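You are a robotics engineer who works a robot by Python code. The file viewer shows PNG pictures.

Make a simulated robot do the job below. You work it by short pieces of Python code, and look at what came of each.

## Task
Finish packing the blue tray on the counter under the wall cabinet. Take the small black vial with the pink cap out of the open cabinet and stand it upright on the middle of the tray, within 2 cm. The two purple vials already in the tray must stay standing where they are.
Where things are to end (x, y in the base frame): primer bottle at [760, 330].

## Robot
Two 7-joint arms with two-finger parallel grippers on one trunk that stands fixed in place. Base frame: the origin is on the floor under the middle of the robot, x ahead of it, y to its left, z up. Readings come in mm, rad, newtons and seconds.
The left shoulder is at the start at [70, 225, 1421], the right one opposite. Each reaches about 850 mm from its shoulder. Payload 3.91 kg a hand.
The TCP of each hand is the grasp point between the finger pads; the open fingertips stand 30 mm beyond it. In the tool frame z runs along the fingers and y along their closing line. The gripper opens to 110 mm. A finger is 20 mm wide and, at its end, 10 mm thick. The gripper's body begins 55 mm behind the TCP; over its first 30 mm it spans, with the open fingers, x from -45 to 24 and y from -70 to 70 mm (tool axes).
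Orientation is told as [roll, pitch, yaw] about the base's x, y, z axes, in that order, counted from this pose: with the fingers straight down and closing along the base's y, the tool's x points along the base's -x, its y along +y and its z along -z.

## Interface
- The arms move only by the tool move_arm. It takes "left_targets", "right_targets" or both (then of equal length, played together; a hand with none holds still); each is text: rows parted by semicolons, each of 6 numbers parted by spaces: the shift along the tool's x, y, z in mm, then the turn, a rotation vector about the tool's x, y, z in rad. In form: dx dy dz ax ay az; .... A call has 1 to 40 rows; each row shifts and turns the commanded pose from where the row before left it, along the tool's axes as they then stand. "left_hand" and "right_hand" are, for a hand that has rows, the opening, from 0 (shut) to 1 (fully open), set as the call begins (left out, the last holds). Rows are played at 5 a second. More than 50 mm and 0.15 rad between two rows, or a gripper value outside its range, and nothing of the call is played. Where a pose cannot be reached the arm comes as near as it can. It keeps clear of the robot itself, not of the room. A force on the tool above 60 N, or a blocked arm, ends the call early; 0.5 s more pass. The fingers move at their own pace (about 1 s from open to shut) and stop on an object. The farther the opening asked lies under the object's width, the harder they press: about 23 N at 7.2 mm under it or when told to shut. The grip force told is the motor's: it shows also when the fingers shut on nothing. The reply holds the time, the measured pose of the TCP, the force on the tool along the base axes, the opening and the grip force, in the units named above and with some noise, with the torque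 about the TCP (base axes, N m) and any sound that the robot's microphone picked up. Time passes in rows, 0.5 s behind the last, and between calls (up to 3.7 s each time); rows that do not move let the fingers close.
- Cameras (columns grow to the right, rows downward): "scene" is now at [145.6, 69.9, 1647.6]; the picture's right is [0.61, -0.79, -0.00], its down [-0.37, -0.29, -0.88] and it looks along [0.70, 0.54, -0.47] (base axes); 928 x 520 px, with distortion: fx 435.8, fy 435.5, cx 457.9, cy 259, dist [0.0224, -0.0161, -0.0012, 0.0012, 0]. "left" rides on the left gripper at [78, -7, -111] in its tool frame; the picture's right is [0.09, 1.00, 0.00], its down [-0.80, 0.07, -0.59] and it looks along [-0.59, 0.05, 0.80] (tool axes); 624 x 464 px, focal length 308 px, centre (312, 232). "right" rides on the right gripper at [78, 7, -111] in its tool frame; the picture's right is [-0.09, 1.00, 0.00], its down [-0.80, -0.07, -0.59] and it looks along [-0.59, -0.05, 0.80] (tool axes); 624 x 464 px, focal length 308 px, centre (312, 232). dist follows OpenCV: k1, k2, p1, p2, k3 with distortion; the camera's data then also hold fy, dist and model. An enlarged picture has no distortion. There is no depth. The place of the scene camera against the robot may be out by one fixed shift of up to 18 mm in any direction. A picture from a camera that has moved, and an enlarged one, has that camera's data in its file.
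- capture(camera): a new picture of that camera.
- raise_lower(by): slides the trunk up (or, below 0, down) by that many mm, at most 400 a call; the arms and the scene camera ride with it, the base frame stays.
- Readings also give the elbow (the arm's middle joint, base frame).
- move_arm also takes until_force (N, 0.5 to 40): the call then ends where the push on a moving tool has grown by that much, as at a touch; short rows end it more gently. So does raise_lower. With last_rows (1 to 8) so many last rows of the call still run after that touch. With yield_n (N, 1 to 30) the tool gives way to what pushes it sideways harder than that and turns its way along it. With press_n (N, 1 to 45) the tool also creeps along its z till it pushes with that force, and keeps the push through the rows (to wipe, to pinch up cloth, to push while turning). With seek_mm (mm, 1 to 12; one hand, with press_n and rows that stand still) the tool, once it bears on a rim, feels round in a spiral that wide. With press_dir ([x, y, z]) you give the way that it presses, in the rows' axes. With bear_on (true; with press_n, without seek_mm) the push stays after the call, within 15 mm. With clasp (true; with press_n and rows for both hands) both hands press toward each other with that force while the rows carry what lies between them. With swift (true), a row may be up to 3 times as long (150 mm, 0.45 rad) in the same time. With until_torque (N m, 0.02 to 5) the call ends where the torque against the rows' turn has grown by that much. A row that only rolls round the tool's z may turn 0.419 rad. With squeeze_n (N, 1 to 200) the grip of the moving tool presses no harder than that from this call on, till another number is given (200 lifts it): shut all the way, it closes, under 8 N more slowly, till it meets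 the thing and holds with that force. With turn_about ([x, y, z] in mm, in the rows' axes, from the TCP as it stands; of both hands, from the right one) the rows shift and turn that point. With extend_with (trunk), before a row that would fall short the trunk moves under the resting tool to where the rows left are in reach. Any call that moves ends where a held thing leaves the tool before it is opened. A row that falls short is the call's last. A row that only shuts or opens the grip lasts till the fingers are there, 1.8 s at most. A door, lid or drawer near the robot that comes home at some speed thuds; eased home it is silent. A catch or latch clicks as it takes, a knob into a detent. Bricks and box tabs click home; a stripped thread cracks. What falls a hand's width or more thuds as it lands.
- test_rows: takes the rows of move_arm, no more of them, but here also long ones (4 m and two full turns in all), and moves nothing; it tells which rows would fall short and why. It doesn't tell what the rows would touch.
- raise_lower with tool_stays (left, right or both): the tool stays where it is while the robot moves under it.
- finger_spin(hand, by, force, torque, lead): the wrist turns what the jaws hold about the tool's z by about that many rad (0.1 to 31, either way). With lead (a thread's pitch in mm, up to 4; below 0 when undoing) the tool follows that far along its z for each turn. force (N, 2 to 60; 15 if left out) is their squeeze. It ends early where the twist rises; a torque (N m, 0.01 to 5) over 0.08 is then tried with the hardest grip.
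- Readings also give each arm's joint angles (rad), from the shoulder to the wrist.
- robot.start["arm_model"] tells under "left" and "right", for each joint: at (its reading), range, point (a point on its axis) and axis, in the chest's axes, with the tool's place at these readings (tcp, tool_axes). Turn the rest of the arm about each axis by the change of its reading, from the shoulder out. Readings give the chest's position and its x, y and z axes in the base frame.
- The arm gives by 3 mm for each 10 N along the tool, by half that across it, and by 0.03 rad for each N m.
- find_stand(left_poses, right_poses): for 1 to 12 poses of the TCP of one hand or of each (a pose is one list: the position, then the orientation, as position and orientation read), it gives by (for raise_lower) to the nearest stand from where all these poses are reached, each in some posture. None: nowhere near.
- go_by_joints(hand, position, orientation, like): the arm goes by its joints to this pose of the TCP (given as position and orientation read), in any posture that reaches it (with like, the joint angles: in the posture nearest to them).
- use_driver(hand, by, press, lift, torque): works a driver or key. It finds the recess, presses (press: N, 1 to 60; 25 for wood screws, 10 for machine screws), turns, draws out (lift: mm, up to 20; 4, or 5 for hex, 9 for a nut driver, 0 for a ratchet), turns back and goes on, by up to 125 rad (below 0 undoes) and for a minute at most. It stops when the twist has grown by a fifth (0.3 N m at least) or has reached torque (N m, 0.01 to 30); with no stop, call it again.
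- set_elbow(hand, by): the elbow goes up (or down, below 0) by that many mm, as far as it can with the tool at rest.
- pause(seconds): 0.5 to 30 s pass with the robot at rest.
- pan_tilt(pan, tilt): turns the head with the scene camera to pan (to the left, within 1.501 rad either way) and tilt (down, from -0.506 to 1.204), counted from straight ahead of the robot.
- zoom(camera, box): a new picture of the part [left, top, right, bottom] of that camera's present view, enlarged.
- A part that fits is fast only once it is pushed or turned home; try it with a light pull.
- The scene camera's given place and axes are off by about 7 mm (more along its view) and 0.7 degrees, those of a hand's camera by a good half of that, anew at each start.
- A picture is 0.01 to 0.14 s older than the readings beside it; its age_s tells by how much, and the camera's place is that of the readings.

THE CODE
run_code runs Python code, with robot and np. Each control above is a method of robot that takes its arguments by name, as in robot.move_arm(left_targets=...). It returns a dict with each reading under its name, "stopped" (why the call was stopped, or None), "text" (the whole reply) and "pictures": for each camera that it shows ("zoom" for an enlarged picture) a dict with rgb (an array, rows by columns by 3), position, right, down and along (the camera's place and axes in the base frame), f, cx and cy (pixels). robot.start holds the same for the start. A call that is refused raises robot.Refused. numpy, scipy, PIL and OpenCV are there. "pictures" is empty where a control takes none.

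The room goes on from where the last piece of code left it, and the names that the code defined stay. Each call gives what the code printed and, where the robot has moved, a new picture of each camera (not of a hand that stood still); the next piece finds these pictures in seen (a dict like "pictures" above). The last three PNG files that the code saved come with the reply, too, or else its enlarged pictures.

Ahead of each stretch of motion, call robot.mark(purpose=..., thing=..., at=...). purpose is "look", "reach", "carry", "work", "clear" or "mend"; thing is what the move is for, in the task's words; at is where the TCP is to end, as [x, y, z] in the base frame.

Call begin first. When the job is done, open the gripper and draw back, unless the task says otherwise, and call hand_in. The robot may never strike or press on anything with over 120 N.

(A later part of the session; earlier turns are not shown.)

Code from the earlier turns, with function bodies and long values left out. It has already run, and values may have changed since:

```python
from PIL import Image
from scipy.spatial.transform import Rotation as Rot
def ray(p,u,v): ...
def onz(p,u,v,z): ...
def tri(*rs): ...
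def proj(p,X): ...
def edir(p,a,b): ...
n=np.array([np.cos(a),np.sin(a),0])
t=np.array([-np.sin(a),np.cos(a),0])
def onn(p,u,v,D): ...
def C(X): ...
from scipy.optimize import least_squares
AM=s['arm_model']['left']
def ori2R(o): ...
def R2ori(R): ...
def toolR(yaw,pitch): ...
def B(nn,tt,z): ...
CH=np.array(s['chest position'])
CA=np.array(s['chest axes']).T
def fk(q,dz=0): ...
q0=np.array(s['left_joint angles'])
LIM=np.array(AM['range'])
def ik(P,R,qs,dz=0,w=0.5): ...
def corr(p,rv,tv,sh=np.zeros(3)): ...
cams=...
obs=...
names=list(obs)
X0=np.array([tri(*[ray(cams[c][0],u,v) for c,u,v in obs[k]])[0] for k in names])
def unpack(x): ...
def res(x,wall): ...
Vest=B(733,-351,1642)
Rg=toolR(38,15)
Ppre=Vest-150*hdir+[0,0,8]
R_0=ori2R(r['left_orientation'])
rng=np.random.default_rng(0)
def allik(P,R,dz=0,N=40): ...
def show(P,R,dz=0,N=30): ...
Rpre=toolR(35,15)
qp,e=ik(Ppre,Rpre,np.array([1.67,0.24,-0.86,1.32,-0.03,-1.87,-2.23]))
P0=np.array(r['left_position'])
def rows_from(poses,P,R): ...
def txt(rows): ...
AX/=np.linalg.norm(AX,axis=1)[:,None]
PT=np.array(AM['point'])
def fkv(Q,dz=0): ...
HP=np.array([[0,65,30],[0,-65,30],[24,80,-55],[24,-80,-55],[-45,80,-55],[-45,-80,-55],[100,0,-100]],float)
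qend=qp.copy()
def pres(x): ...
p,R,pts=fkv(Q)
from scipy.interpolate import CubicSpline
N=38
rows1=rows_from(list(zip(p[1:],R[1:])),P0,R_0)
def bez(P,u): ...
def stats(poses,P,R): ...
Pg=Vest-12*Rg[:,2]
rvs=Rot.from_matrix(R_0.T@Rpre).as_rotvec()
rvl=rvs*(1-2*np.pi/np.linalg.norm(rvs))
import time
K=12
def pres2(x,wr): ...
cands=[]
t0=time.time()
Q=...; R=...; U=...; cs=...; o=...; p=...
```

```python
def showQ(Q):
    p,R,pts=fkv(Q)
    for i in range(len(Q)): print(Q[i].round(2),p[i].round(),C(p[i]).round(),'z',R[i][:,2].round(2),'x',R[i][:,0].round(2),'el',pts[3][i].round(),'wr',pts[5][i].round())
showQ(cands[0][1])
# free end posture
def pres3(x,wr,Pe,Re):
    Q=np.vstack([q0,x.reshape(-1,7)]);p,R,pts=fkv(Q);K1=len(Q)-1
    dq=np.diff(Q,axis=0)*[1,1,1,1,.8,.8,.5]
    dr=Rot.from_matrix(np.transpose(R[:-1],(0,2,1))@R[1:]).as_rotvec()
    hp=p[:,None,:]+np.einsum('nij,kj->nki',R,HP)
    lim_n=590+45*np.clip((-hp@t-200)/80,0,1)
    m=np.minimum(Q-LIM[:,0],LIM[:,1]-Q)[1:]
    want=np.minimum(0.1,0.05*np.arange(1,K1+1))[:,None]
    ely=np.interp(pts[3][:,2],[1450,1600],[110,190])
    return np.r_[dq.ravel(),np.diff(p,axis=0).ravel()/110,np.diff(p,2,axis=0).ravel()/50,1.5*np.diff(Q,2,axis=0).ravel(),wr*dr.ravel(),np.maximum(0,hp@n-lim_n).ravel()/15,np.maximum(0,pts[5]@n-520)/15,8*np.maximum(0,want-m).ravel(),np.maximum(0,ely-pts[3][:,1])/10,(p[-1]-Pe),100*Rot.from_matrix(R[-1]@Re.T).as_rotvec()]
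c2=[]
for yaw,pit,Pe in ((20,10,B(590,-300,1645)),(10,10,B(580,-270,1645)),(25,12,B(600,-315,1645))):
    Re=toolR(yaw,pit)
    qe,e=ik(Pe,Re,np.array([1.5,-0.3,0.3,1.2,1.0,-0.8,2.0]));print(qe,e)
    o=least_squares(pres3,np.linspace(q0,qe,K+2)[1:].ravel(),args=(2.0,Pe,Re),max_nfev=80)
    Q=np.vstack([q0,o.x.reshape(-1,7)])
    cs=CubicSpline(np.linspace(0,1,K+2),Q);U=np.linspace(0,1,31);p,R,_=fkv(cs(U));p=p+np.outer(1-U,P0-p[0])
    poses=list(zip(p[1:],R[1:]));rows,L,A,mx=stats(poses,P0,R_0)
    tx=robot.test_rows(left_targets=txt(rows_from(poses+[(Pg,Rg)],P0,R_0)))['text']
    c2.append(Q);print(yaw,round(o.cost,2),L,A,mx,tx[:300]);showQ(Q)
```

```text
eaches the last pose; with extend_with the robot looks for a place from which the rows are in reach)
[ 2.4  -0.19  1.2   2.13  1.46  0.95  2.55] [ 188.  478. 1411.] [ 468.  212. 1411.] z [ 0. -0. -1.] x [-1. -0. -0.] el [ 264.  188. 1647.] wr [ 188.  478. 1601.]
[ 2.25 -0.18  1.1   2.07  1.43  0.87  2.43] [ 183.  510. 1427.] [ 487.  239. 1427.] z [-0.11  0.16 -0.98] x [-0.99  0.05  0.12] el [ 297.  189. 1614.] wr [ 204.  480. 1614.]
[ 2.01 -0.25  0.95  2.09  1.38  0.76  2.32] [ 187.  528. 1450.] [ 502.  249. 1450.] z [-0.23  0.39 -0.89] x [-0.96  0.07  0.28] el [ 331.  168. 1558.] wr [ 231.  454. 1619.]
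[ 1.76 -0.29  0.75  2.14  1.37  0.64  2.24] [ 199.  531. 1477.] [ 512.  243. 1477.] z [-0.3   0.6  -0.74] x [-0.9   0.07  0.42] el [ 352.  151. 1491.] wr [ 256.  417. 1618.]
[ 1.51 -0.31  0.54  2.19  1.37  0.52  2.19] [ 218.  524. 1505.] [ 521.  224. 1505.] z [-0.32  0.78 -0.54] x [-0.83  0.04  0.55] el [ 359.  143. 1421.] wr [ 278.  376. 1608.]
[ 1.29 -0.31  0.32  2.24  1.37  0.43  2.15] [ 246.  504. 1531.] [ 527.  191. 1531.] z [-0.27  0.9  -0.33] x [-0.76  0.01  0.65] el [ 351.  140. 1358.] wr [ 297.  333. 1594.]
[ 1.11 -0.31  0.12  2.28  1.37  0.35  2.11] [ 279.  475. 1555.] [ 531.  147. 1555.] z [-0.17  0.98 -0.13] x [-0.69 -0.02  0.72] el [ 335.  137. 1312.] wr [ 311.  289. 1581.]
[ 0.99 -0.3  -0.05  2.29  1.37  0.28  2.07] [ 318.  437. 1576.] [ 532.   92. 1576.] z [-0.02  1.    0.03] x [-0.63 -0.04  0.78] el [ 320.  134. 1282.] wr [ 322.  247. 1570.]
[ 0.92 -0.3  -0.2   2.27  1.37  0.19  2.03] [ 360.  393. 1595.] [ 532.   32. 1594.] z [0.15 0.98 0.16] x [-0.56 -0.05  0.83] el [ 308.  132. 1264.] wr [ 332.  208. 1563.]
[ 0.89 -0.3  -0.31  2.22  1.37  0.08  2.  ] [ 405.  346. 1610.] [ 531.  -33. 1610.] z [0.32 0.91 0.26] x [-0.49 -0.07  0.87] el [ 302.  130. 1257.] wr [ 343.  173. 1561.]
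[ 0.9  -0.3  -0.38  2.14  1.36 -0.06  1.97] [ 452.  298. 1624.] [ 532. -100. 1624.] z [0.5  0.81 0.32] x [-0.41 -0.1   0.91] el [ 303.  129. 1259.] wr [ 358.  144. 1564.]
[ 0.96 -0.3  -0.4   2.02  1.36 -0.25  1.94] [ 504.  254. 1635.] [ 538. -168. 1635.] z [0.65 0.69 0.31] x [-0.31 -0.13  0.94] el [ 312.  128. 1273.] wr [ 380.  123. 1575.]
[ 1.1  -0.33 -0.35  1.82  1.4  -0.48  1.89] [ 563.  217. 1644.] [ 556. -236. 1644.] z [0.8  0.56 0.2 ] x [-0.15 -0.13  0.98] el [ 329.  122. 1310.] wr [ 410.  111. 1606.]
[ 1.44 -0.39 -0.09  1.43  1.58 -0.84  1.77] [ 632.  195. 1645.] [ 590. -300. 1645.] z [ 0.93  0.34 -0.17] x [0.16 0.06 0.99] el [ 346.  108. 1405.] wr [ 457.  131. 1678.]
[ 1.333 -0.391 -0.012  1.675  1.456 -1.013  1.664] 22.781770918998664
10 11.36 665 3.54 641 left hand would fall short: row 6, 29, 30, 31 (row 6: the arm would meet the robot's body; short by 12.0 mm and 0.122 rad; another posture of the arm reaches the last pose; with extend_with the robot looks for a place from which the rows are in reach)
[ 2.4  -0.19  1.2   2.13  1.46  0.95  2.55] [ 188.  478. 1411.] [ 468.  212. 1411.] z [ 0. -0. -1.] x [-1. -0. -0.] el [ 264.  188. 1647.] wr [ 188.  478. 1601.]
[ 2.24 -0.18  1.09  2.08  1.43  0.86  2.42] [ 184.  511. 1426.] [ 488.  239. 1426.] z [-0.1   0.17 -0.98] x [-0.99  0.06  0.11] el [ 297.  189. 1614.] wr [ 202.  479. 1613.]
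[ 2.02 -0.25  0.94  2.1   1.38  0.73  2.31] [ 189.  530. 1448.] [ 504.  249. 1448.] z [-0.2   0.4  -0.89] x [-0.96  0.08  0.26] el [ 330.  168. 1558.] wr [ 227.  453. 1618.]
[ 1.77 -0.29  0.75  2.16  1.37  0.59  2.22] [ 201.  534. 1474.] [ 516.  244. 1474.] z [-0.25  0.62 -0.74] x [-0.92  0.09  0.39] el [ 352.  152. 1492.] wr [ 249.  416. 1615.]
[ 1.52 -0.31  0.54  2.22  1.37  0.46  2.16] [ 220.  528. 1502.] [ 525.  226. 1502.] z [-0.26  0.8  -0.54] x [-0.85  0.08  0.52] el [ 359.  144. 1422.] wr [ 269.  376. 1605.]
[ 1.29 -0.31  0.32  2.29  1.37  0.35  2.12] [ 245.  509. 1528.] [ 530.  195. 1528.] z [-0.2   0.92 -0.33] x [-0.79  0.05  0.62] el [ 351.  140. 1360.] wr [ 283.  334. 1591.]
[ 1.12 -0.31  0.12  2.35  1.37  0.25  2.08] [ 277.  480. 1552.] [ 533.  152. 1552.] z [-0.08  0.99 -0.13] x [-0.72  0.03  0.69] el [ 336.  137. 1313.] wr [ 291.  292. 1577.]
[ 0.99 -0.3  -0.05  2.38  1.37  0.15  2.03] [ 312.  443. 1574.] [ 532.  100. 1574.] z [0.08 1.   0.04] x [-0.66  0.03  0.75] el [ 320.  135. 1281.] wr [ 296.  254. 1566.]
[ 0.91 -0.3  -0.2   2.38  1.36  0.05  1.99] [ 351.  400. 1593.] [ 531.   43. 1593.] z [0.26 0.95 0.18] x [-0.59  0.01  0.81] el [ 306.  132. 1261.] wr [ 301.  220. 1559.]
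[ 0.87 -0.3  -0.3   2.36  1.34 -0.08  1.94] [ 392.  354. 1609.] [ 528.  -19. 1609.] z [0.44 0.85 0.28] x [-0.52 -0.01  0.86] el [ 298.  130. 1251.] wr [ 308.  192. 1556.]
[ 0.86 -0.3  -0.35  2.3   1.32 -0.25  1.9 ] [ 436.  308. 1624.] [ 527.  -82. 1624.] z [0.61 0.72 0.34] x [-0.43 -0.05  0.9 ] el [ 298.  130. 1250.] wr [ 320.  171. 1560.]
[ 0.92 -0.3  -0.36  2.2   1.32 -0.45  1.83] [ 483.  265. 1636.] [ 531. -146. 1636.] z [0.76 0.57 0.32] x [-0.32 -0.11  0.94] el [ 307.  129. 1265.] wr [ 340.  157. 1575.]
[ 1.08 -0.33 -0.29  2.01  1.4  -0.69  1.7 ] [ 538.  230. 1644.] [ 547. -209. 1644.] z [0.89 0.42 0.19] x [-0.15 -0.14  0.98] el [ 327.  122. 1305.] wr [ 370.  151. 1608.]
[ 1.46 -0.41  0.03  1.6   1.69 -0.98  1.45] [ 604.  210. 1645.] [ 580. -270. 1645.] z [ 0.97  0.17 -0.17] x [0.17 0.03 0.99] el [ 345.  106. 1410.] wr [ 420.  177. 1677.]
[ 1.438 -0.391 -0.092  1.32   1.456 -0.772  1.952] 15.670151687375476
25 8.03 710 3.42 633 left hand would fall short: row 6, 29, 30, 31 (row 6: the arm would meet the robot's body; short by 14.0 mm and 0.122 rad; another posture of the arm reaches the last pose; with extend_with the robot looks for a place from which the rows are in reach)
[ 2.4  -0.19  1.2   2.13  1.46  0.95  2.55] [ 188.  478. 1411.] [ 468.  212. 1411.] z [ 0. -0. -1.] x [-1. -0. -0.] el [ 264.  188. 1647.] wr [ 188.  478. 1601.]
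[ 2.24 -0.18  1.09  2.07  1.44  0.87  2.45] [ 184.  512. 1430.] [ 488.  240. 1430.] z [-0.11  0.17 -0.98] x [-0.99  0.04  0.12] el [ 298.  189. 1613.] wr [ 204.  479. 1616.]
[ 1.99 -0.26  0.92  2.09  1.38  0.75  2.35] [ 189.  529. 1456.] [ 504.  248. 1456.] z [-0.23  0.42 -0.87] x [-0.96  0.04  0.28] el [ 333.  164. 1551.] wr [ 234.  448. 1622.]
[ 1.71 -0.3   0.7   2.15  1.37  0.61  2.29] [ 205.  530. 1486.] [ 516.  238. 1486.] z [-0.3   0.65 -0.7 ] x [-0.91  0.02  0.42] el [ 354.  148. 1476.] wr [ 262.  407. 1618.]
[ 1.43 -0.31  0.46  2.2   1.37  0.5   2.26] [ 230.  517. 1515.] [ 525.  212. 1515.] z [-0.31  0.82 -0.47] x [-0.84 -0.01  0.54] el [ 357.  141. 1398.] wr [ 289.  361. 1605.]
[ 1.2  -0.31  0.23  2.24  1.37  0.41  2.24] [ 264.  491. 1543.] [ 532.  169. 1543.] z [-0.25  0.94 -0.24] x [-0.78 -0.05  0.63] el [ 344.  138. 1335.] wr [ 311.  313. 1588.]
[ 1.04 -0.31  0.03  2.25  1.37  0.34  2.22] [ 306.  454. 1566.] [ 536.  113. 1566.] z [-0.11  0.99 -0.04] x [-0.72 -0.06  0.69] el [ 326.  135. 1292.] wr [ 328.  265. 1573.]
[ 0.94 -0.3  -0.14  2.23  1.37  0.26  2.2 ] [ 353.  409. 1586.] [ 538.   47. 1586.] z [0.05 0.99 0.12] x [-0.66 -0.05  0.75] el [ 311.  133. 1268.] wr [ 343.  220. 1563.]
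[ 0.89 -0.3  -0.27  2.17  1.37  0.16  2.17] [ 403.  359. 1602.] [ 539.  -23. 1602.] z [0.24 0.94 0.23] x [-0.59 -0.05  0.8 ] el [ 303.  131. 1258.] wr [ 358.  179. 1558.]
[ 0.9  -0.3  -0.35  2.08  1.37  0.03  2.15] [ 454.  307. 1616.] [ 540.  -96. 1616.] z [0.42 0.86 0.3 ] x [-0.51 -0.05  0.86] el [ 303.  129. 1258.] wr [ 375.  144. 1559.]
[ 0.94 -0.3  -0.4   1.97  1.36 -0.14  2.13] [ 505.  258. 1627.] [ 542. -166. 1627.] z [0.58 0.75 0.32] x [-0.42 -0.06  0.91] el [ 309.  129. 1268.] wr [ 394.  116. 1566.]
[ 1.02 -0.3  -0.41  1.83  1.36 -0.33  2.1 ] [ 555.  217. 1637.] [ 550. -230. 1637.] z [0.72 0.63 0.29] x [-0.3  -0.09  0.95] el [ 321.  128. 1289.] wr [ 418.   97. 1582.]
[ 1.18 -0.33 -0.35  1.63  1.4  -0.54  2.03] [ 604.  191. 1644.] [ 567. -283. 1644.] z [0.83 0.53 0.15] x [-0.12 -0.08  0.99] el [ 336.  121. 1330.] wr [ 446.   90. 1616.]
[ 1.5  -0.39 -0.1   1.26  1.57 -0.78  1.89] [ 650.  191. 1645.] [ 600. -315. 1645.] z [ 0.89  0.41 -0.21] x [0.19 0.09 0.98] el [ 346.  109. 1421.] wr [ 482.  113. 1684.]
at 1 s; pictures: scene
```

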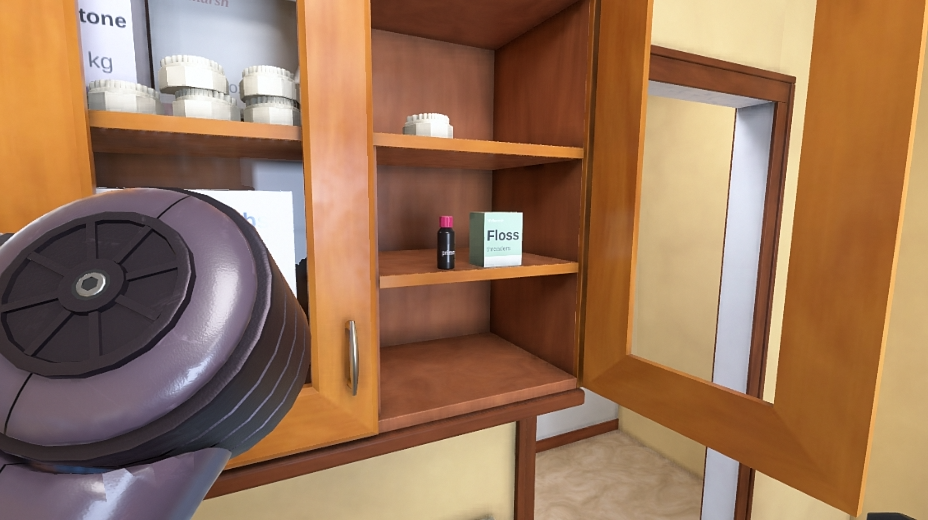

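```python
showQ(cands[0][1])
def evalQ(Q,N=36,extra=None):
    cs=CubicSpline(np.linspace(0,1,len(Q)),Q);U=np.linspace(0,1,N+1);p,R,_=fkv(cs(U));p=p+np.outer(1-U,P0-p[0])
    poses=list(zip(p[1:],R[1:]));rows,L,A,mx=stats(poses,P0,R_0)
    return L,A,mx,robot.test_rows(left_targets=txt(rows_from(poses+(extra or [(Pg,Rg)]),P0,R_0)))['text']
c3=[]
for wr in (1.0,1.3,1.6,2.0):
  for we in (0,0.3,0.8):
    def f(x):
        Q=x.reshape(-1,7)
        return np.r_[pres2(x,wr),we*np.maximum(0,0.35-Q[:,1])*np.minimum(1,np.arange(K)/5)]
    o=least_squares(f,cands[0][1][1:-1].ravel(),max_nfev=40)
    Q=np.vstack([q0,o.x.reshape(-1,7),qend]);ev=evalQ(Q);c3.append((wr,we,Q,ev));print(len(c3)-1,wr,we,ev[:3],ev[3][:130])
```

```text
[ 2.4  -0.19  1.2   2.13  1.46  0.95  2.55] [ 188.  478. 1411.] [ 468.  212. 1411.] z [ 0. -0. -1.] x [-1. -0. -0.] el [ 264.  188. 1647.] wr [ 188.  478. 1601.]
[ 2.21 -0.16  1.12  2.05  1.42  1.27  2.29] [ 127.  470. 1437.] [ 418.  250. 1437.] z [-0.45 -0.09 -0.89] x [-0.88  0.19  0.43] el [ 304.  195. 1607.] wr [ 213.  488. 1605.]
[ 1.91 -0.12  1.01  2.05  1.29  1.49  1.9 ] [  87.  452. 1471.] [ 376.  264. 1471.] z [-0.77 -0.22 -0.59] x [-0.63  0.35  0.69] el [ 349.  206. 1531.] wr [ 233.  495. 1584.]
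[ 1.52 -0.05  0.87  2.1   1.05  1.61  1.34] [  75.  423. 1509.] [ 348.  252. 1509.] z [-0.89 -0.38 -0.27] x [-0.43  0.47  0.77] el [ 370.  225. 1419.] wr [ 244.  495. 1561.]
[1.09 0.1  0.74 2.15 0.76 1.64 0.67] [  90.  389. 1546.] [ 335.  217. 1546.] z [-0.86 -0.51 -0.01] x [-0.33  0.54  0.78] el [ 339.  269. 1296.] wr [ 253.  487. 1548.]
[ 0.68  0.32  0.65  2.2   0.45  1.58 -0.03] [ 126.  353. 1580.] [ 336.  166. 1580.] z [-0.77 -0.6   0.21] x [-0.25  0.59  0.77] el [ 258.  331. 1213.] wr [ 273.  466. 1540.]
[ 0.39  0.52  0.62  2.23  0.16  1.41 -0.66] [ 181.  315. 1610.] [ 350.  100. 1610.] z [-0.61 -0.66  0.44] x [-0.2   0.67  0.72] el [ 180.  385. 1191.] wr [ 298.  440. 1527.]
[ 0.25  0.64  0.6   2.26 -0.09  1.11 -1.12] [ 250.  277. 1635.] [ 373.   25. 1635.] z [-0.33 -0.71  0.62] x [-0.26  0.7   0.66] el [ 144.  413. 1198.] wr [ 313.  412. 1516.]
[ 0.27  0.68  0.52  2.31 -0.27  0.68 -1.45] [ 325.  242. 1652.] [ 402.  -52. 1652.] z [ 0.02 -0.7   0.72] x [-0.38  0.66  0.65] el [ 147.  421. 1206.] wr [ 321.  374. 1516.]
[ 0.41  0.66  0.35  2.35 -0.38  0.15 -1.67] [ 400.  212. 1662.] [ 435. -126. 1662.] z [ 0.38 -0.58  0.71] x [-0.47  0.54  0.7 ] el [ 180.  415. 1215.] wr [ 327.  323. 1527.]
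[ 0.66  0.61  0.09  2.33 -0.41 -0.44 -1.86] [ 472.  190. 1666.] [ 470. -192. 1666.] z [ 0.7  -0.38  0.6 ] x [-0.47  0.39  0.79] el [ 235.  398. 1239.] wr [ 339.  262. 1551.]
[ 0.97  0.52 -0.22  2.19 -0.36 -1.02 -2.01] [ 537.  174. 1664.] [ 507. -249. 1664.] z [ 0.92 -0.12  0.38] x [-0.34  0.25  0.91] el [ 297.  370. 1288.] wr [ 363.  197. 1593.]
[ 1.3   0.41 -0.52  1.88 -0.22 -1.51 -2.15] [ 597.  165. 1659.] [ 544. -297. 1659.] z [0.98 0.19 0.05] x [-0.08  0.16  0.98] el [ 343.  335. 1363.] wr [ 411.  128. 1649.]
[ 1.64  0.25 -0.82  1.36 -0.04 -1.84 -2.26] [ 652.  166. 1650.] [ 584. -335. 1650.] z [ 0.79  0.55 -0.26] x [0.21 0.15 0.97] el [ 362.  285. 1454.] wr [ 502.   60. 1699.]
0 1.0 0 (800, np.float64(6.69), 600) every row is in reach
1 1.0 0.3 (800, np.float64(6.69), 600) every row is in reach
2 1.0 0.8 (800, np.float64(6.67), 600) every row is in reach
3 1.3 0 (823, np.float64(6.01), 598) every row is in reach
4 1.3 0.3 (823, np.float64(6.0), 598) every row is in reach
5 1.3 0.8 (824, np.float64(6.0), 598) every row is in reach
6 1.6 0 (844, np.float64(5.56), 596) every row is in reach
7 1.6 0.3 (845, np.float64(5.56), 596) every row is in reach
8 1.6 0.8 (847, np.float64(5.55), 596) every row is in reach
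9 2.0 0 (868, np.float64(5.18), 603) left hand would fall short: row 34, 35, 36, 37 (row 34: joint 2, 5 at its end (1 is at the shoulder); short by 8.0 mm and 0.07 rad
10 2.0 0.3 (868, np.float64(5.18), 603) left hand would fall short: row 34, 35, 36, 37 (row 34: joint 2, 5 at its end (1 is at the shoulder); short by 8.0 mm and 0.07 rad
11 2.0 0.8 (869, np.float64(5.18), 603) left hand would fall short: row 34, 35, 36, 37 (row 34: joint 2, 5 at its end (1 is at the shoulder); short by 9.0 mm and 0.07 rad
at 1 s; pictures: scene
```

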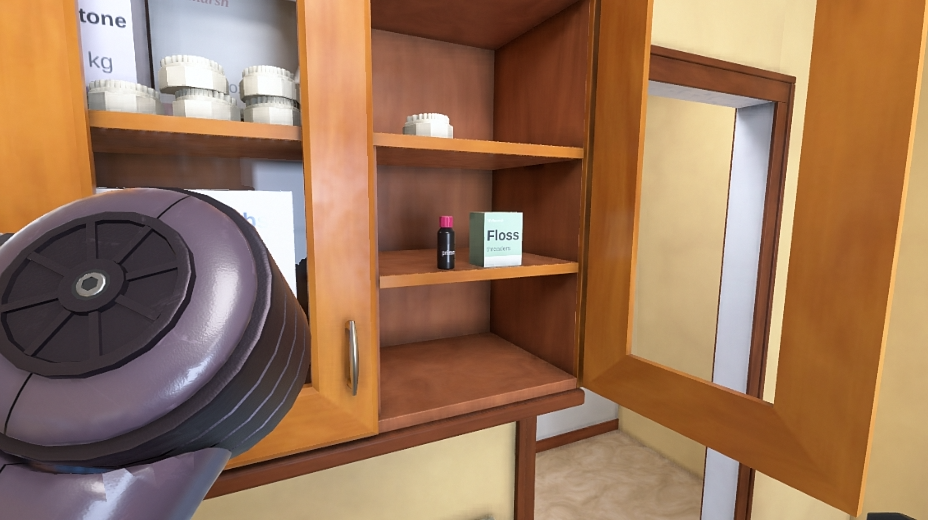

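```python
o=least_squares(pres2,c3[6][2][1:-1].ravel(),args=(1.45,),max_nfev=40)
Q=np.vstack([q0,o.x.reshape(-1,7),qend])
cs=CubicSpline(np.linspace(0,1,len(Q)),Q);U=np.linspace(0,1,801);p,R,_=fkv(cs(U))
da=np.linalg.norm(Rot.from_matrix(np.transpose(R[:-1],(0,2,1))@R[1:]).as_rotvec(),axis=1);cum=np.r_[0,np.cumsum(da)]
U=np.interp(np.linspace(0,cum[-1],41),cum,U);p,R,_=fkv(cs(U));p=p+np.outer(1-U,P0-p[0])
poses=list(zip(p[1:],R[1:]));rows,L,A,mx=stats(poses,P0,R_0)
mr=max(np.linalg.norm(w[3:]) for w in rows);md=max(np.linalg.norm(w[:3]) for w in rows)
tx=robot.test_rows(left_targets=txt(rows))['text'];print(L,A,mx,mr,md,tx)
if tx=='every row is in reach' and mr<0.15 and md<50:
    robot.mark(purpose='reach',thing='small black vial with the pink cap',at=[float(v) for v in Pg])
    r=robot.move_arm(left_targets=txt(rows),left_hand=0.47);print(r['text'])
    Pc,Rc=poses[-1]
```

```text
834 5.77 601 0.14426538917356693 29.81404621395363 every row is in reach
clock: 10.4
left_position: [649.7, 164.6, 1651.3]
left_orientation: [-0.012, 1.307, -2.542]
left_ft_force: [0.8, 0.7, 0.9]
left_moment: [0.01, -0.02, 0.02]
left_gripper_width: 52.1
left_gripper_force: 0.1
left_joint angles: [1.607, 0.208, -0.682, 1.375, -0.387, -1.88, -2.021]
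left_elbow: [362.7, 275.8, 1449.3]
right_position: [430.1, -225.6, 1413.6]
right_orientation: [-0.001, 0.004, 0.001]
right_ft_force: [-0.7, 0.0, 0.6]
right_moment: [0.0, 0.01, -0.03]
right_gripper_width: 110.3
right_gripper_force: 0.2
right_joint angles: [-0.321, 2.55, 0.754, 1.854, -1.415, 0.915, 2.477]
right_elbow: [161.8, -383.6, 1660.4]
left joints allow a turn about the tool's z of: [1.571, -1.745]
trunk travel left (down, up): [-916.0, 24.0]
chest position: [6.1, -1.5, 1421.2]
chest axes: [[1.0, 0.0, -0.0044], [0.0, 1.0, 0.0007], [0.0044, -0.0007, 1.0]]
head pan, tilt: [0.328, 0.12]
at 10 s; pictures: scene, left
```

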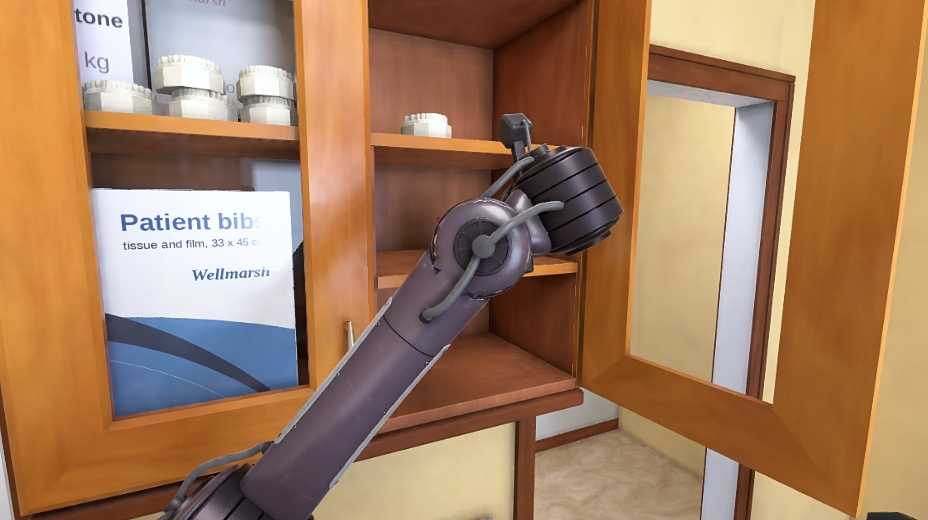

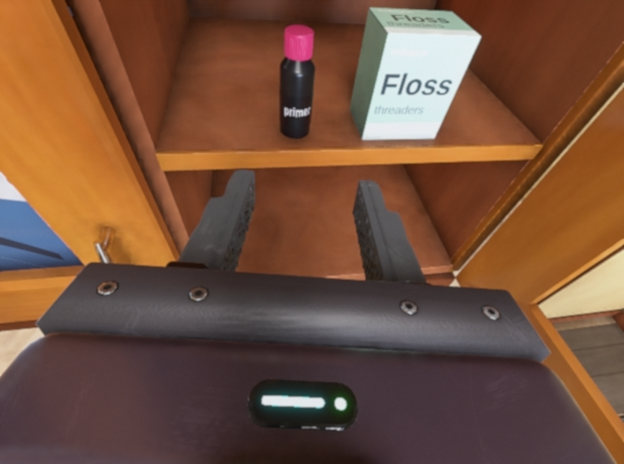

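```python
L1=seen['left'];S2=seen['scene']
Z9=robot.zoom(camera='left',box=[260,0,500,178])['pictures']['zoom']
Z10=robot.zoom(camera='scene',box=[420,100,660,280])['pictures']['zoom']
print({a:b for a,b in Z9.items() if a!='rgb'})
Image.fromarray(Z9['rgb']).resize((1248,928),Image.LANCZOS).save('z9.png')
Image.fromarray(L1['rgb']).resize((1248,928),Image.LANCZOS).save('l1.png')
Image.fromarray(Z10['rgb']).save('z10.png')
```

```text
{'position': array([ 575.5,  119.4, 1754.6]), 'right': array([ 0.59 , -0.803,  0.081]), 'down': array([-0.602, -0.504, -0.62 ]), 'along': array([ 0.539,  0.316, -0.781]), 'f': 802.2, 'cx': 135.2, 'cy': 603.2, 'age_s': 0.026}
at 10 s; pictures: z9.png, l1.png, z10.png
```

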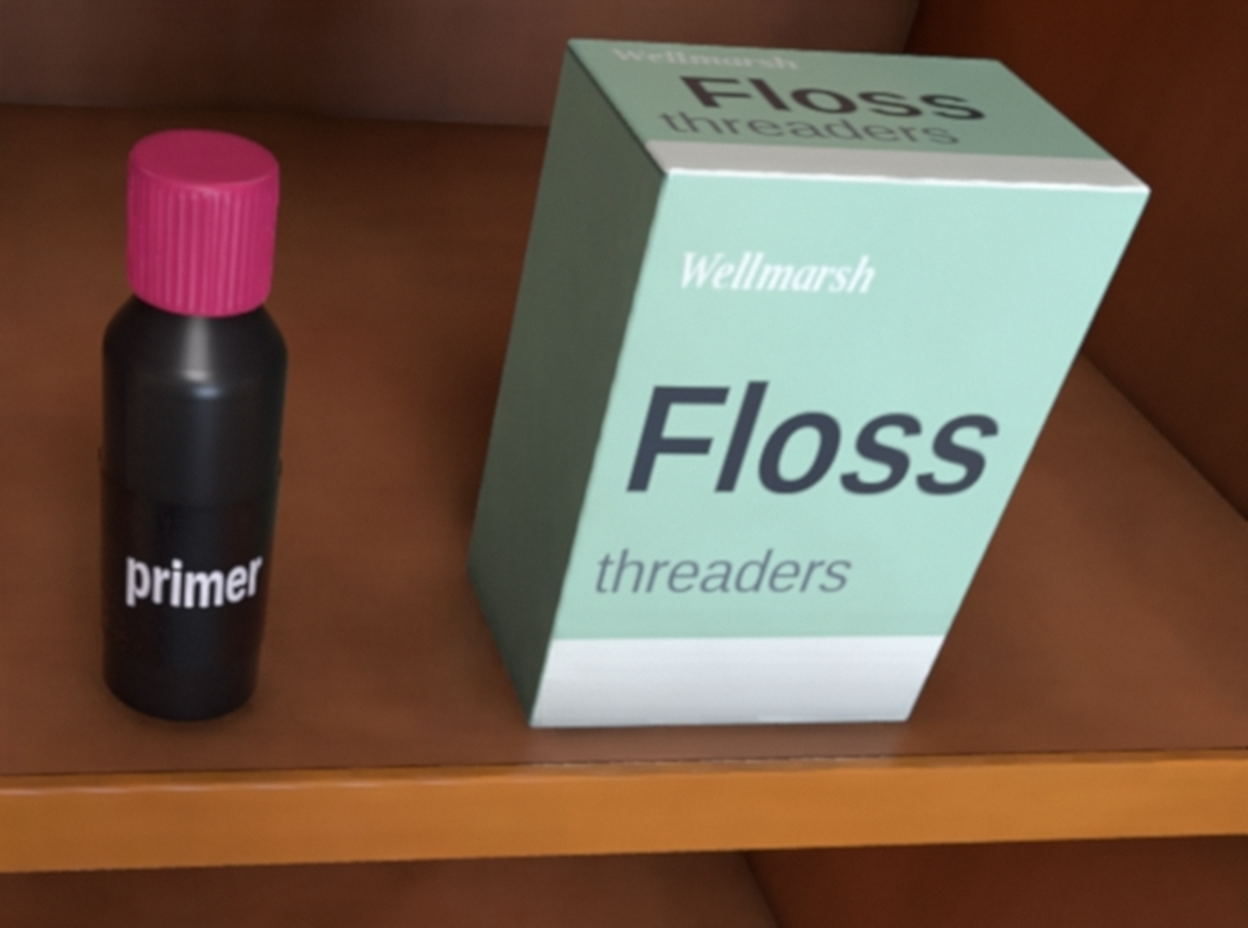

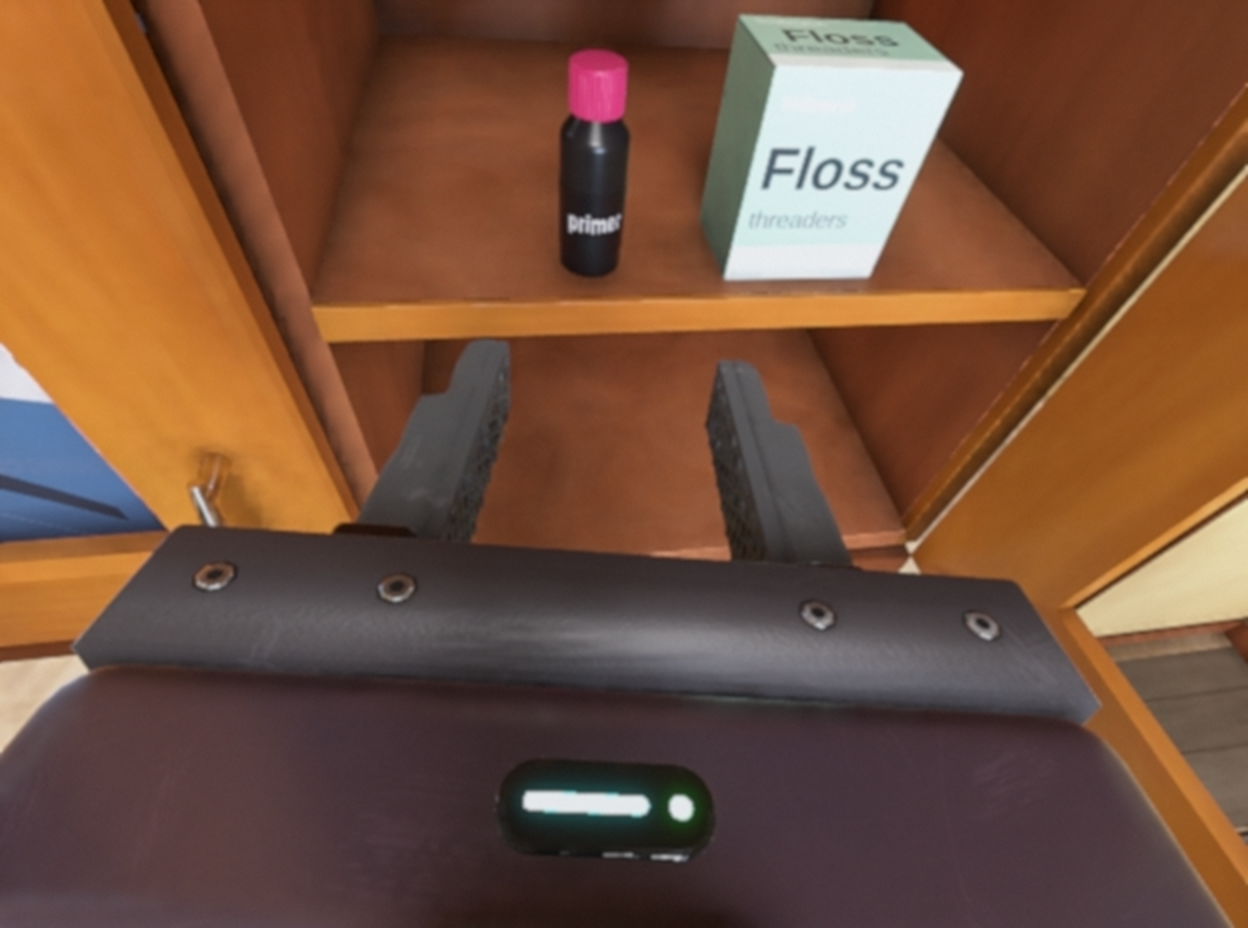

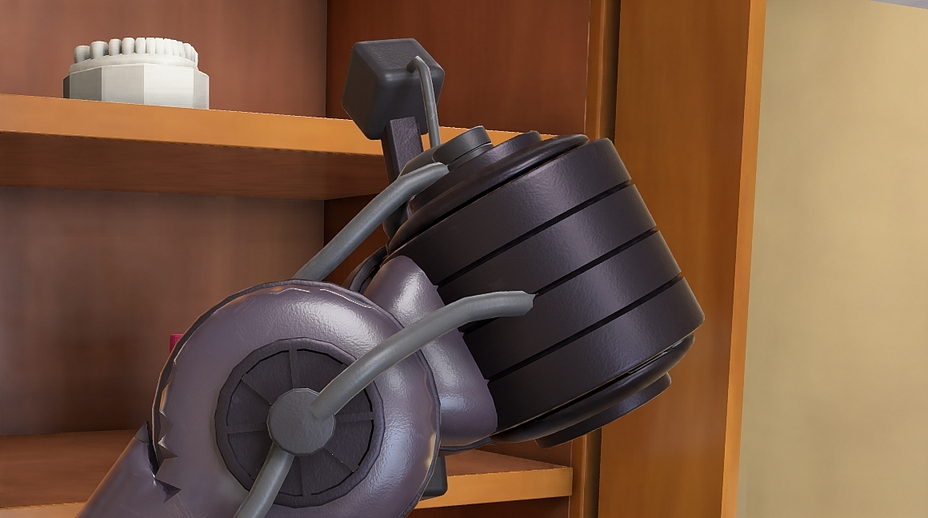

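```python
cams.update(Z9=(Z9,'l'),L1=(L1,'l'))
h=lambda u,v:(u/2,v/2)
add={'top':('Z9',*h(204,160)),'bTFL':('Z9',*h(667,176)),'bTFR':('Z9',*h(1150,190)),'bBFL':('Z9',*h(531,727)),'bBFR':('Z9',*h(907,719)),'bBBL':('Z9',*h(467,573)),'bTBL':('Z9',*h(569,40)),'sl':('L1',*h(313,305)),'sr':('L1',*h(1085,288))}
for k,v in add.items(): obs[k].append(v)
o=least_squares(res,np.r_[np.zeros(21),X0.ravel()],args=(1,),loss='soft_l1')
cc,P=unpack(o.x);print(o.cost,o.x[:21].round(1));xcal=o.x[:21].copy()
for k in names: print(' ',k,P[k].round(1),C(P[k]))
print('base',onz(cc['Z9'],*h(180,674),P['sl'][2]))
d=P['top']-[0,0,40]-cc['Z9']['position'];print('diam',(280-102)/2/Z9['f']*(d@Z9['along']))
d=P['top']-cc['Z9']['position'];print('cap diam',(279-129)/2/Z9['f']*(d@Z9['along']))
Pm=np.array(r['left_position']);Rm=ori2R(r['left_orientation'])
def ontool(p,u,v,x=10):
    o_,d=ray(p,u,v);o_=Rm.T@(o_-Pm);d=Rm.T@d;return (o_+d*(x-o_[0])/d[0]).round(1)
for q in [(503,342),(470,341),(448,393),(420,397),(360,523),(440,538),(720,362),(752,365),(775,421),(797,427),(850,563),(768,560)]: print(q,ontool(L1,*h(*q)))
print(Pc,Pm,Rot.from_matrix(Rc.T@Rm).as_rotvec())
print('upper shelf',C(onn(cc['Z7'],400,142,P['sl']@n+3)))
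```

```text
13.606411597545018 [ -4.3   4.9  -5.3  -0.1  -0.  -10.3   1.9   5.2  -0.7   1.   -0.4  -0.1
  -0.8   2.3  -0.6   1.1   2.3  -0.3  -8.8  -1.7   1.4]
  capL [712.8 360.1 995.3] [ 762.5 -237.5  995.3]
  capR [811.9 312.4 995.4] [ 800.4 -340.7  995.4]
  tn [624.1 316.3 931.6] [ 668.3 -207.2  931.6]
  tr [833.  217.1 931.1] [ 749.3 -423.8  931.1]
  tf [898.4 353.3 931.2] [ 891.1 -371.5  931.2]
  tl [688.9 452.4 931.5] [ 809.6 -154.5  931.5]
  mat [678.2 528.7 916.3] [855.  -92.3 916.3]
  jar [390.1 444.2 997.1] [589.3  47.5 997.1]
  top [ 767.3  260.9 1672.6] [ 732.6 -346.6 1672.6]
  bTFL [ 797.5  208.8 1678.1] [ 718.1 -405.1 1678.1]
  bTFR [ 847.4  159.7 1678.3] [ 719.6 -475.  1678.3]
  bBFL [ 797.6  208.8 1594. ] [ 718.1 -405.1 1594. ]
  bBFR [ 847.4  159.6 1593.6] [ 719.6 -475.1 1593.6]
  bBBL [ 832.7  243.4 1593.8] [ 767.3 -404.7 1593.8]
  bTBL [ 832.7  243.4 1678.4] [ 767.4 -404.6 1678.4]
  fb [1105.2  274.7 1395.5] [ 984.8 -571.8 1395.5]
  dc [ 628.9  304.6 1389.9] [ 663.6 -218.9 1389.9]
  sl [ 670.4  321.6 1593.4] [ 705.2 -235.6 1593.4]
  sr [ 915.7   74.8 1592.9] [ 709.6 -583.5 1592.9]
  ffr [ 896.    68.4 1395.4] [ 691.1 -574.4 1395.4]
base [ 769.42   262.616 1593.38 ]
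diam 27.03084144933163
cap diam 19.85920286346028
(503, 342) [ 10.  -29.2  27. ]
(470, 341) [ 10.  -37.   26.1]
(448, 393) [ 10.  -36.6   1.2]
(420, 397) [ 10.  -41.7  -1.2]
(360, 523) [ 10.  -40.8 -39.4]
(440, 538) [ 10.  -28.1 -41.6]
(720, 362) [10.  23.7 25.5]
(752, 365) [10.  31.6 25.2]
(775, 421) [10.  32.2 -0.2]
(797, 427) [10.  36.5 -1.9]
(850, 563) [ 10.   35.9 -41.4]
(768, 560) [ 10.   22.7 -41.9]
[ 652.45   165.692 1650.   ] [ 649.7  164.6 1651.3] [ 0.001 -0.002  0.003]
upper shelf [ 708.2 -322.9 1767.1]
at 10 s; pictures: none, as the robot has not moved
```

```python
def cur(): return np.array(r['left_position']),ori2R(r['left_orientation'])
def line(Pa,Ra,Pb,Rb_,N,ctrl=None,ease=True):
    rv=Rot.from_matrix(Ra.T@Rb_).as_rotvec();out=[]
    for u in np.linspace(0,1,N+1)[1:]:
        if ease: u=0.5*u+0.5*(3*u*u-2*u**3)
        out.append((bez([Pa]+(ctrl or [])+[Pb],u),Ra@Rot.from_rotvec(rv*u).as_matrix()))
    return out
Pm,Rm=cur()
V=np.array([768.6,260.8,1593.5+49]);Rg=toolR(35,20);Pg=V-11*Rg[:,2]
pin=line(Pm,Rm,Pg,Rg,9)
Pout=Pg-125*np.array([np.cos(np.radians(35)),np.sin(np.radians(35)),0])+[0,0,14]
tx=robot.test_rows(left_targets=txt(rows_from(pin+[(Pg+[0,0,14],Rg),(Pout,Rg)],Pm,Rm)))['text'];print(Pg,tx)
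for yaw in (45,55,64):
    Rp=toolR(yaw,20);Pp=np.array([760,330,918+49])-11*Rp[:,2]
    print(yaw,robot.find_stand(left_poses=[list(Pp)+list(R2ori(Rp))])['by'])
if tx=='every row is in reach':
    robot.mark(purpose='reach',thing='small black vial with the pink cap',at=[float(v) for v in Pg])
    r=robot.move_arm(left_targets=txt(rows_from(pin,Pm,Rm)));print(r['text'])
```

```text
[ 760.133  254.871 1646.262] every row is in reach
45 -400.0
55 -400.0
64 -400.0
clock: 13.3
left_position: [761.4, 253.3, 1644.1]
left_orientation: [0.003, 1.227, -2.523]
left_ft_force: [0.2, 0.6, 0.4]
left_moment: [-0.01, 0.02, 0.02]
left_gripper_width: 52.1
left_gripper_force: 0.1
left_joint angles: [1.759, 0.222, -0.726, 0.84, -0.377, -1.48, -2.056]
left_elbow: [358.9, 277.0, 1492.2]
right_position: [429.8, -225.1, 1413.8]
right_orientation: [-0.001, 0.002, 0.001]
right_ft_force: [-0.3, -0.9, -0.1]
right_moment: [0.0, 0.01, -0.01]
right_gripper_width: 110.3
right_gripper_force: 0.0
right_joint angles: [-0.319, 2.548, 0.754, 1.855, -1.415, 0.915, 2.478]
right_elbow: [161.8, -383.6, 1660.4]
left joints allow a turn about the tool's z of: [1.92, -6.283]
trunk travel left (down, up): [-916.0, 24.0]
chest position: [6.2, -1.0, 1421.2]
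chest axes: [[1.0, 0.0, -0.0045], [0.0, 1.0, 0.0003], [0.0045, -0.0003, 1.0]]
head pan, tilt: [0.328, 0.12]
at 13 s; pictures: scene, left
```

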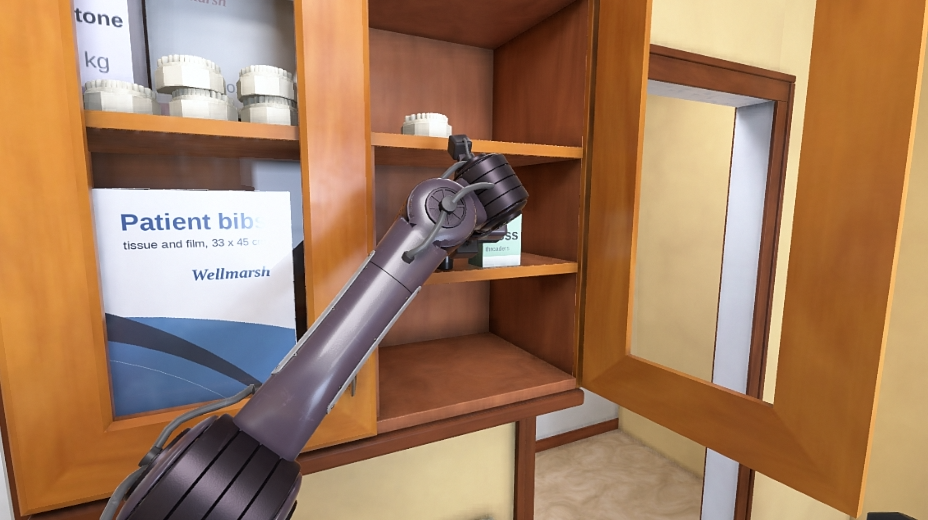

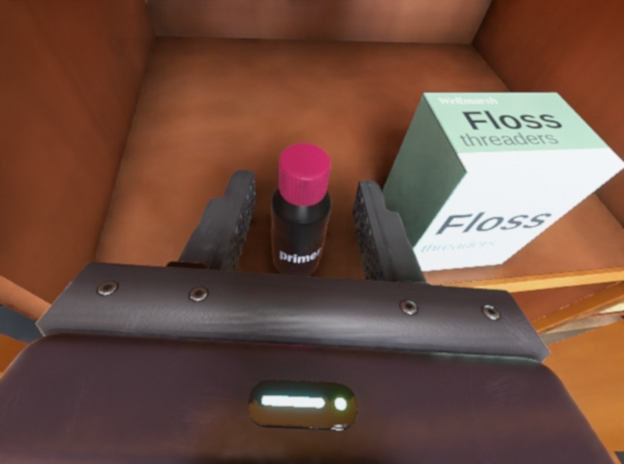

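```python
L2=seen['left'];Pm,Rm=cur()
Z11=robot.zoom(camera='left',box=[200,130,410,286])['pictures']['zoom']
cl=lambda p:corr(p,xcal[12:15]*1e-3,xcal[15:18])
X,e=tri(ray(cl(Z9),102,80),ray(cl(L2),305,162));print(X,e,Rm.T@(X-Pm))
for nm,a_,b_ in (('bTFL',h(667,176),(467,171)),('bTBL',h(569,40),(424,93)),('bBFL',h(531,727),(421,271))):
    Y,e=tri(ray(cl(Z9),*a_),ray(cl(L2),*b_));print(nm,Y,e)
print('axis at grip height',Rm.T@(X-[0,0,32]-Pm))
qg=np.array(r['left_joint angles'])
for dz in (-150,-200,-250,-300,-350):
  for yaw in (45,55,64):
    Rp=toolR(yaw,20);Pp=np.array([760,330,918+47])-11*Rp[:,2]
    q,e=ik(Pp,Rp,np.array([1.2,0.4,-1.3,0.9,0,-1.5,-1.5]),dz);pts=fk(q,dz)[2]
    print(dz,yaw,q.round(2),round(e,1),'el',pts[3].round(),'j5',pts[4].round())
```

```text
[ 761.921  257.557 1674.713] [0.5320203573429285, 0.5320203573430847] [29.797 -3.144 -7.604]
bTFL [ 795.39   208.292 1678.257] [0.5731669060456851, 0.5731669060453525]
bTBL [ 828.527  241.929 1679.344] [0.5333816846462875, 0.5333816846457561]
bBFL [ 794.156  201.966 1602.152] [6.07083376148754, 6.070833761487363]
axis at grip height [-0.33  -3.176  3.182]
-150 45 [ 1.1   0.46 -1.45  0.94  0.09 -1.2  -1.44] 0.0 el [ 317.  342. 1146.] j5 [ 562.  230. 1051.]
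-150 55 [ 1.11  0.31 -1.41  0.73  0.08 -1.3  -1.41] 0.0 el [ 332.  299. 1145.] j5 [ 585.  204. 1051.]
-150 64 [ 1.15  0.1  -1.37  0.37  0.06 -1.3  -1.37] 0.0 el [ 345.  235. 1152.] j5 [ 608.  179. 1054.]
-200 45 [ 1.14  0.53 -1.38  1.07  0.03 -1.27 -1.49] 0.0 el [ 315.  360. 1111.] j5 [ 563.  234. 1047.]
-200 55 [ 1.16  0.39 -1.36  0.89  0.04 -1.39 -1.46] 0.0 el [ 331.  322. 1110.] j5 [ 586.  209. 1046.]
-200 64 [ 1.19  0.23 -1.33  0.64  0.04 -1.44 -1.43] 0.0 el [ 346.  276. 1114.] j5 [ 609.  188. 1047.]
-250 45 [ 1.17  0.57 -1.29  1.16 -0.04 -1.33 -1.53] 0.0 el [ 313.  371. 1073.] j5 [ 564.  237. 1042.]
-250 55 [ 1.2   0.44 -1.29  0.99 -0.01 -1.45 -1.51] 0.0 el [ 332.  336. 1074.] j5 [ 587.  212. 1041.]
-250 64 [ 1.23  0.3  -1.29  0.77  0.01 -1.52 -1.48] 0.0 el [ 347.  296. 1079.] j5 [ 610.  192. 1041.]
-300 45 [ 1.2   0.59 -1.19  1.22 -0.1  -1.38 -1.58] 0.0 el [ 314.  376. 1033.] j5 [ 565.  239. 1038.]
-300 55 [ 1.24  0.47 -1.23  1.05 -0.05 -1.5  -1.56] 0.0 el [ 333.  343. 1038.] j5 [ 588.  215. 1036.]
-300 64 [ 1.29  0.34 -1.25  0.85 -0.02 -1.58 -1.53] 0.0 el [ 348.  308. 1046.] j5 [ 611.  195. 1036.]
-350 45 [ 1.23  0.58 -1.1   1.25 -0.16 -1.42 -1.64] 0.0 el [317. 376. 993.] j5 [ 566.  240. 1032.]
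-350 55 [ 1.29  0.47 -1.16  1.09 -0.09 -1.55 -1.62] 0.0 el [ 336.  346. 1002.] j5 [ 589.  216. 1031.]
-350 64 [ 1.34  0.36 -1.2   0.9  -0.05 -1.63 -1.59] 0.0 el [ 351.  312. 1013.] j5 [ 612.  196. 1031.]
at 13 s; pictures: 103_zoom.png
```

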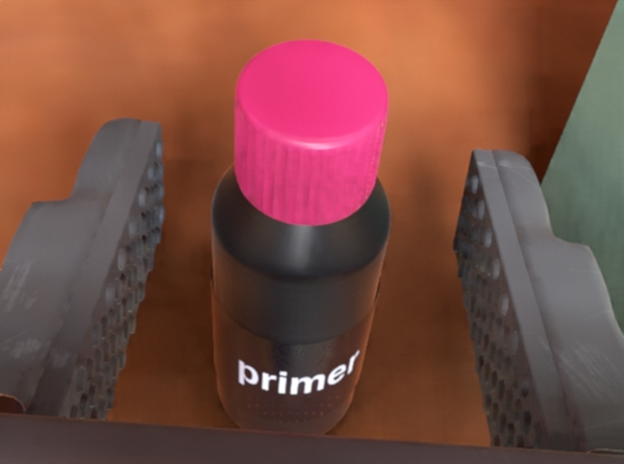

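```python
robot.mark(purpose='reach',thing='small black vial with the pink cap',at=[float(v) for v in Pm-2*Rm[:,1]])
r=robot.move_arm(left_targets='0 -2 0 0 0 0; 0 0 0 0 0 0; 0 0 0 0 0 0; 0 0 0 0 0 0; 0 0 0 0 0 0',left_hand=0,squeeze_n=18)
print({k:r[k] for k in r if k.startswith('left_') or k=='stopped'})
Pgrip,Rgrip=cur()
if 22<r['left_gripper_width']<30 and r['left_gripper_force']>8:
    L3=robot.capture(camera='left')['pictures']['left']
    Pm,Rm=cur()
    hd=np.array([np.cos(np.radians(35)),np.sin(np.radians(35)),0])
    Pout=Pm-135*hd+[0,0,10]
    ps=[(Pm+[0,0,5],Rm),(Pm-4*hd+[0,0,11],Rm),(Pm-18*hd+[0,0,14],Rm),(Pm-42*hd+[0,0,15],Rm),(Pm-72*hd+[0,0,15],Rm),(Pm-104*hd+[0,0,14],Rm),(Pout,Rm)]
    Pmid=B(585,-322,1400)
    ps+=line(Pout,Rm,Pmid,Rm,8,ctrl=[Pout-20*hd+[0,0,-40]],ease=False)
    rows=rows_from(ps,Pm,Rm)
    for p_,_ in ps: print(C(p_))
    print(max(np.linalg.norm(w[:3]) for w in rows),robot.test_rows(left_targets=txt(rows))['text'])
```

```text
{'stopped': None, 'left_position': [760.5, 253.7, 1646.1], 'left_orientation': [0.004, 1.225, -2.532], 'left_ft_force': [-0.6, 0.8, 2.2], 'left_mean force': [0.18, -0.18, 0.12], 'left_moment': [0.01, 0.04, 0.02], 'left_gripper_width': 26.1, 'left_gripper_force': 18.8, 'left_joint angles': [1.756, 0.227, -0.714, 0.85, -0.387, -1.48, -2.059], 'left_elbow': [357.8, 280.4, 1492.2]}
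[ 722.7 -347.1 1651.1]
[ 718.7 -346.4 1657.1]
[ 704.9 -344.2 1660.1]
[ 681.2 -340.4 1661.1]
[ 651.6 -335.7 1661.1]
[ 620.  -330.6 1660.1]
[ 589.4 -325.7 1656.1]
[ 585.  -325.  1643.3]
[ 581.7 -324.3 1625.1]
[ 579.5 -323.7 1601.3]
[ 578.4 -323.2 1572.1]
[ 578.4 -322.8 1537.3]
[ 579.5 -322.4 1497. ]
[ 581.7 -322.2 1451.3]
[ 585. -322. 1400.]
51.37928902960445 every row is in reach
at 15 s; pictures: scene, left
```

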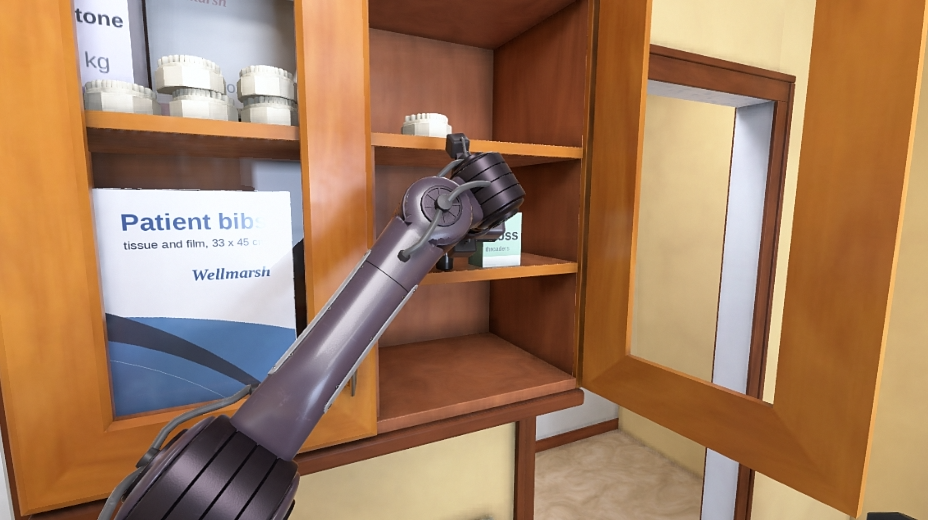

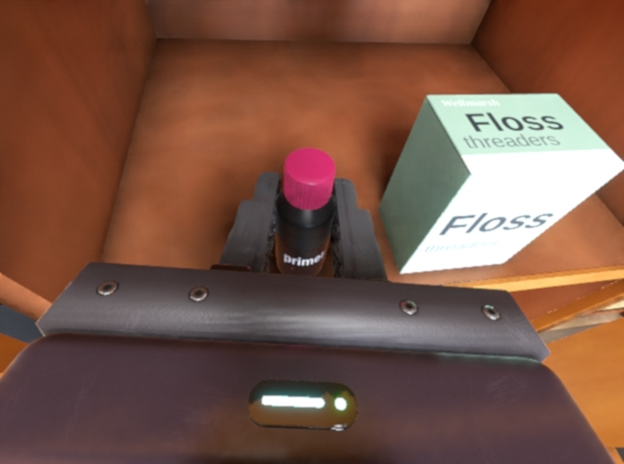

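```python
Pm,Rm=cur()
Pout=Pm-110*hd+[0,0,10]
ps=[(Pm+[0,0,5],Rm),(Pm-4*hd+[0,0,11],Rm),(Pm-18*hd+[0,0,14],Rm),(Pm-40*hd+[0,0,15],Rm),(Pm-65*hd+[0,0,15],Rm),(Pm-90*hd+[0,0,14],Rm),(Pout,Rm)]
Pmid=B(603,-322,1380)
ps+=line(Pout,Rm,Pmid,Rm,8,ctrl=[Pout-25*hd+[0,0,-80]],ease=False)
rows=rows_from(ps,Pm,Rm);tx=robot.test_rows(left_targets=txt(rows))['text'];print(tx,max(np.linalg.norm(w[:3]) for w in rows))
if tx=='every row is in reach':
    robot.mark(purpose='carry',thing='small black vial with the pink cap',at=[758,328,968])
    r=robot.move_arm(left_targets=txt(rows));print({k:r[k] for k in r if k.startswith('left_') or k=='stopped'})
    if r['stopped'] is None and r['left_gripper_width']>22:
        r=robot.raise_lower(by=-200)
        print(r['stopped'])
        r=robot.pan_tilt(pan=0.47,tilt=0.55);print(r['text'])
```

```text
every row is in reach 47.303309775566404
{'stopped': None, 'left_position': [655.0, 192.9, 1382.2], 'left_orientation': [0.013, 1.225, -2.522], 'left_ft_force': [-0.4, -0.6, 0.1], 'left_moment': [0.0, -0.04, 0.01], 'left_gripper_width': 25.9, 'left_gripper_force': 18.0, 'left_joint angles': [1.105, 0.525, -0.878, 1.751, -0.333, -1.759, -1.67], 'left_elbow': [315.6, 360.4, 1311.0]}
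None
clock: 22.6
left_position: [655.8, 192.3, 1183.2]
left_orientation: [0.011, 1.225, -2.525]
left_ft_force: [0.2, 1.0, -0.4]
left_moment: [-0.02, -0.02, 0.01]
left_gripper_width: 25.9
left_gripper_force: 18.5
left_joint angles: [1.112, 0.524, -0.885, 1.745, -0.316, -1.758, -1.684]
left_elbow: [315.3, 362.2, 1111.7]
right_position: [428.2, -225.4, 1212.3]
right_orientation: [-0.001, 0.002, 0.001]
right_ft_force: [0.2, 0.0, 0.5]
right_moment: [-0.01, -0.02, 0.02]
right_gripper_width: 110.3
right_gripper_force: 0.1
right_joint angles: [-0.321, 2.553, 0.754, 1.848, -1.417, 0.918, 2.473]
right_elbow: [163.8, -382.2, 1458.8]
trunk travel left (down, up): [-716.0, 224.0]
chest position: [5.3, 0.1, 1220.0]
chest axes: [[1.0, 0.0, -0.0041], [0.0, 1.0, 0.0002], [0.0041, -0.0002, 1.0]]
head pan, tilt: [0.471, 0.552]
at 23 s; pictures: scene, right, left
```

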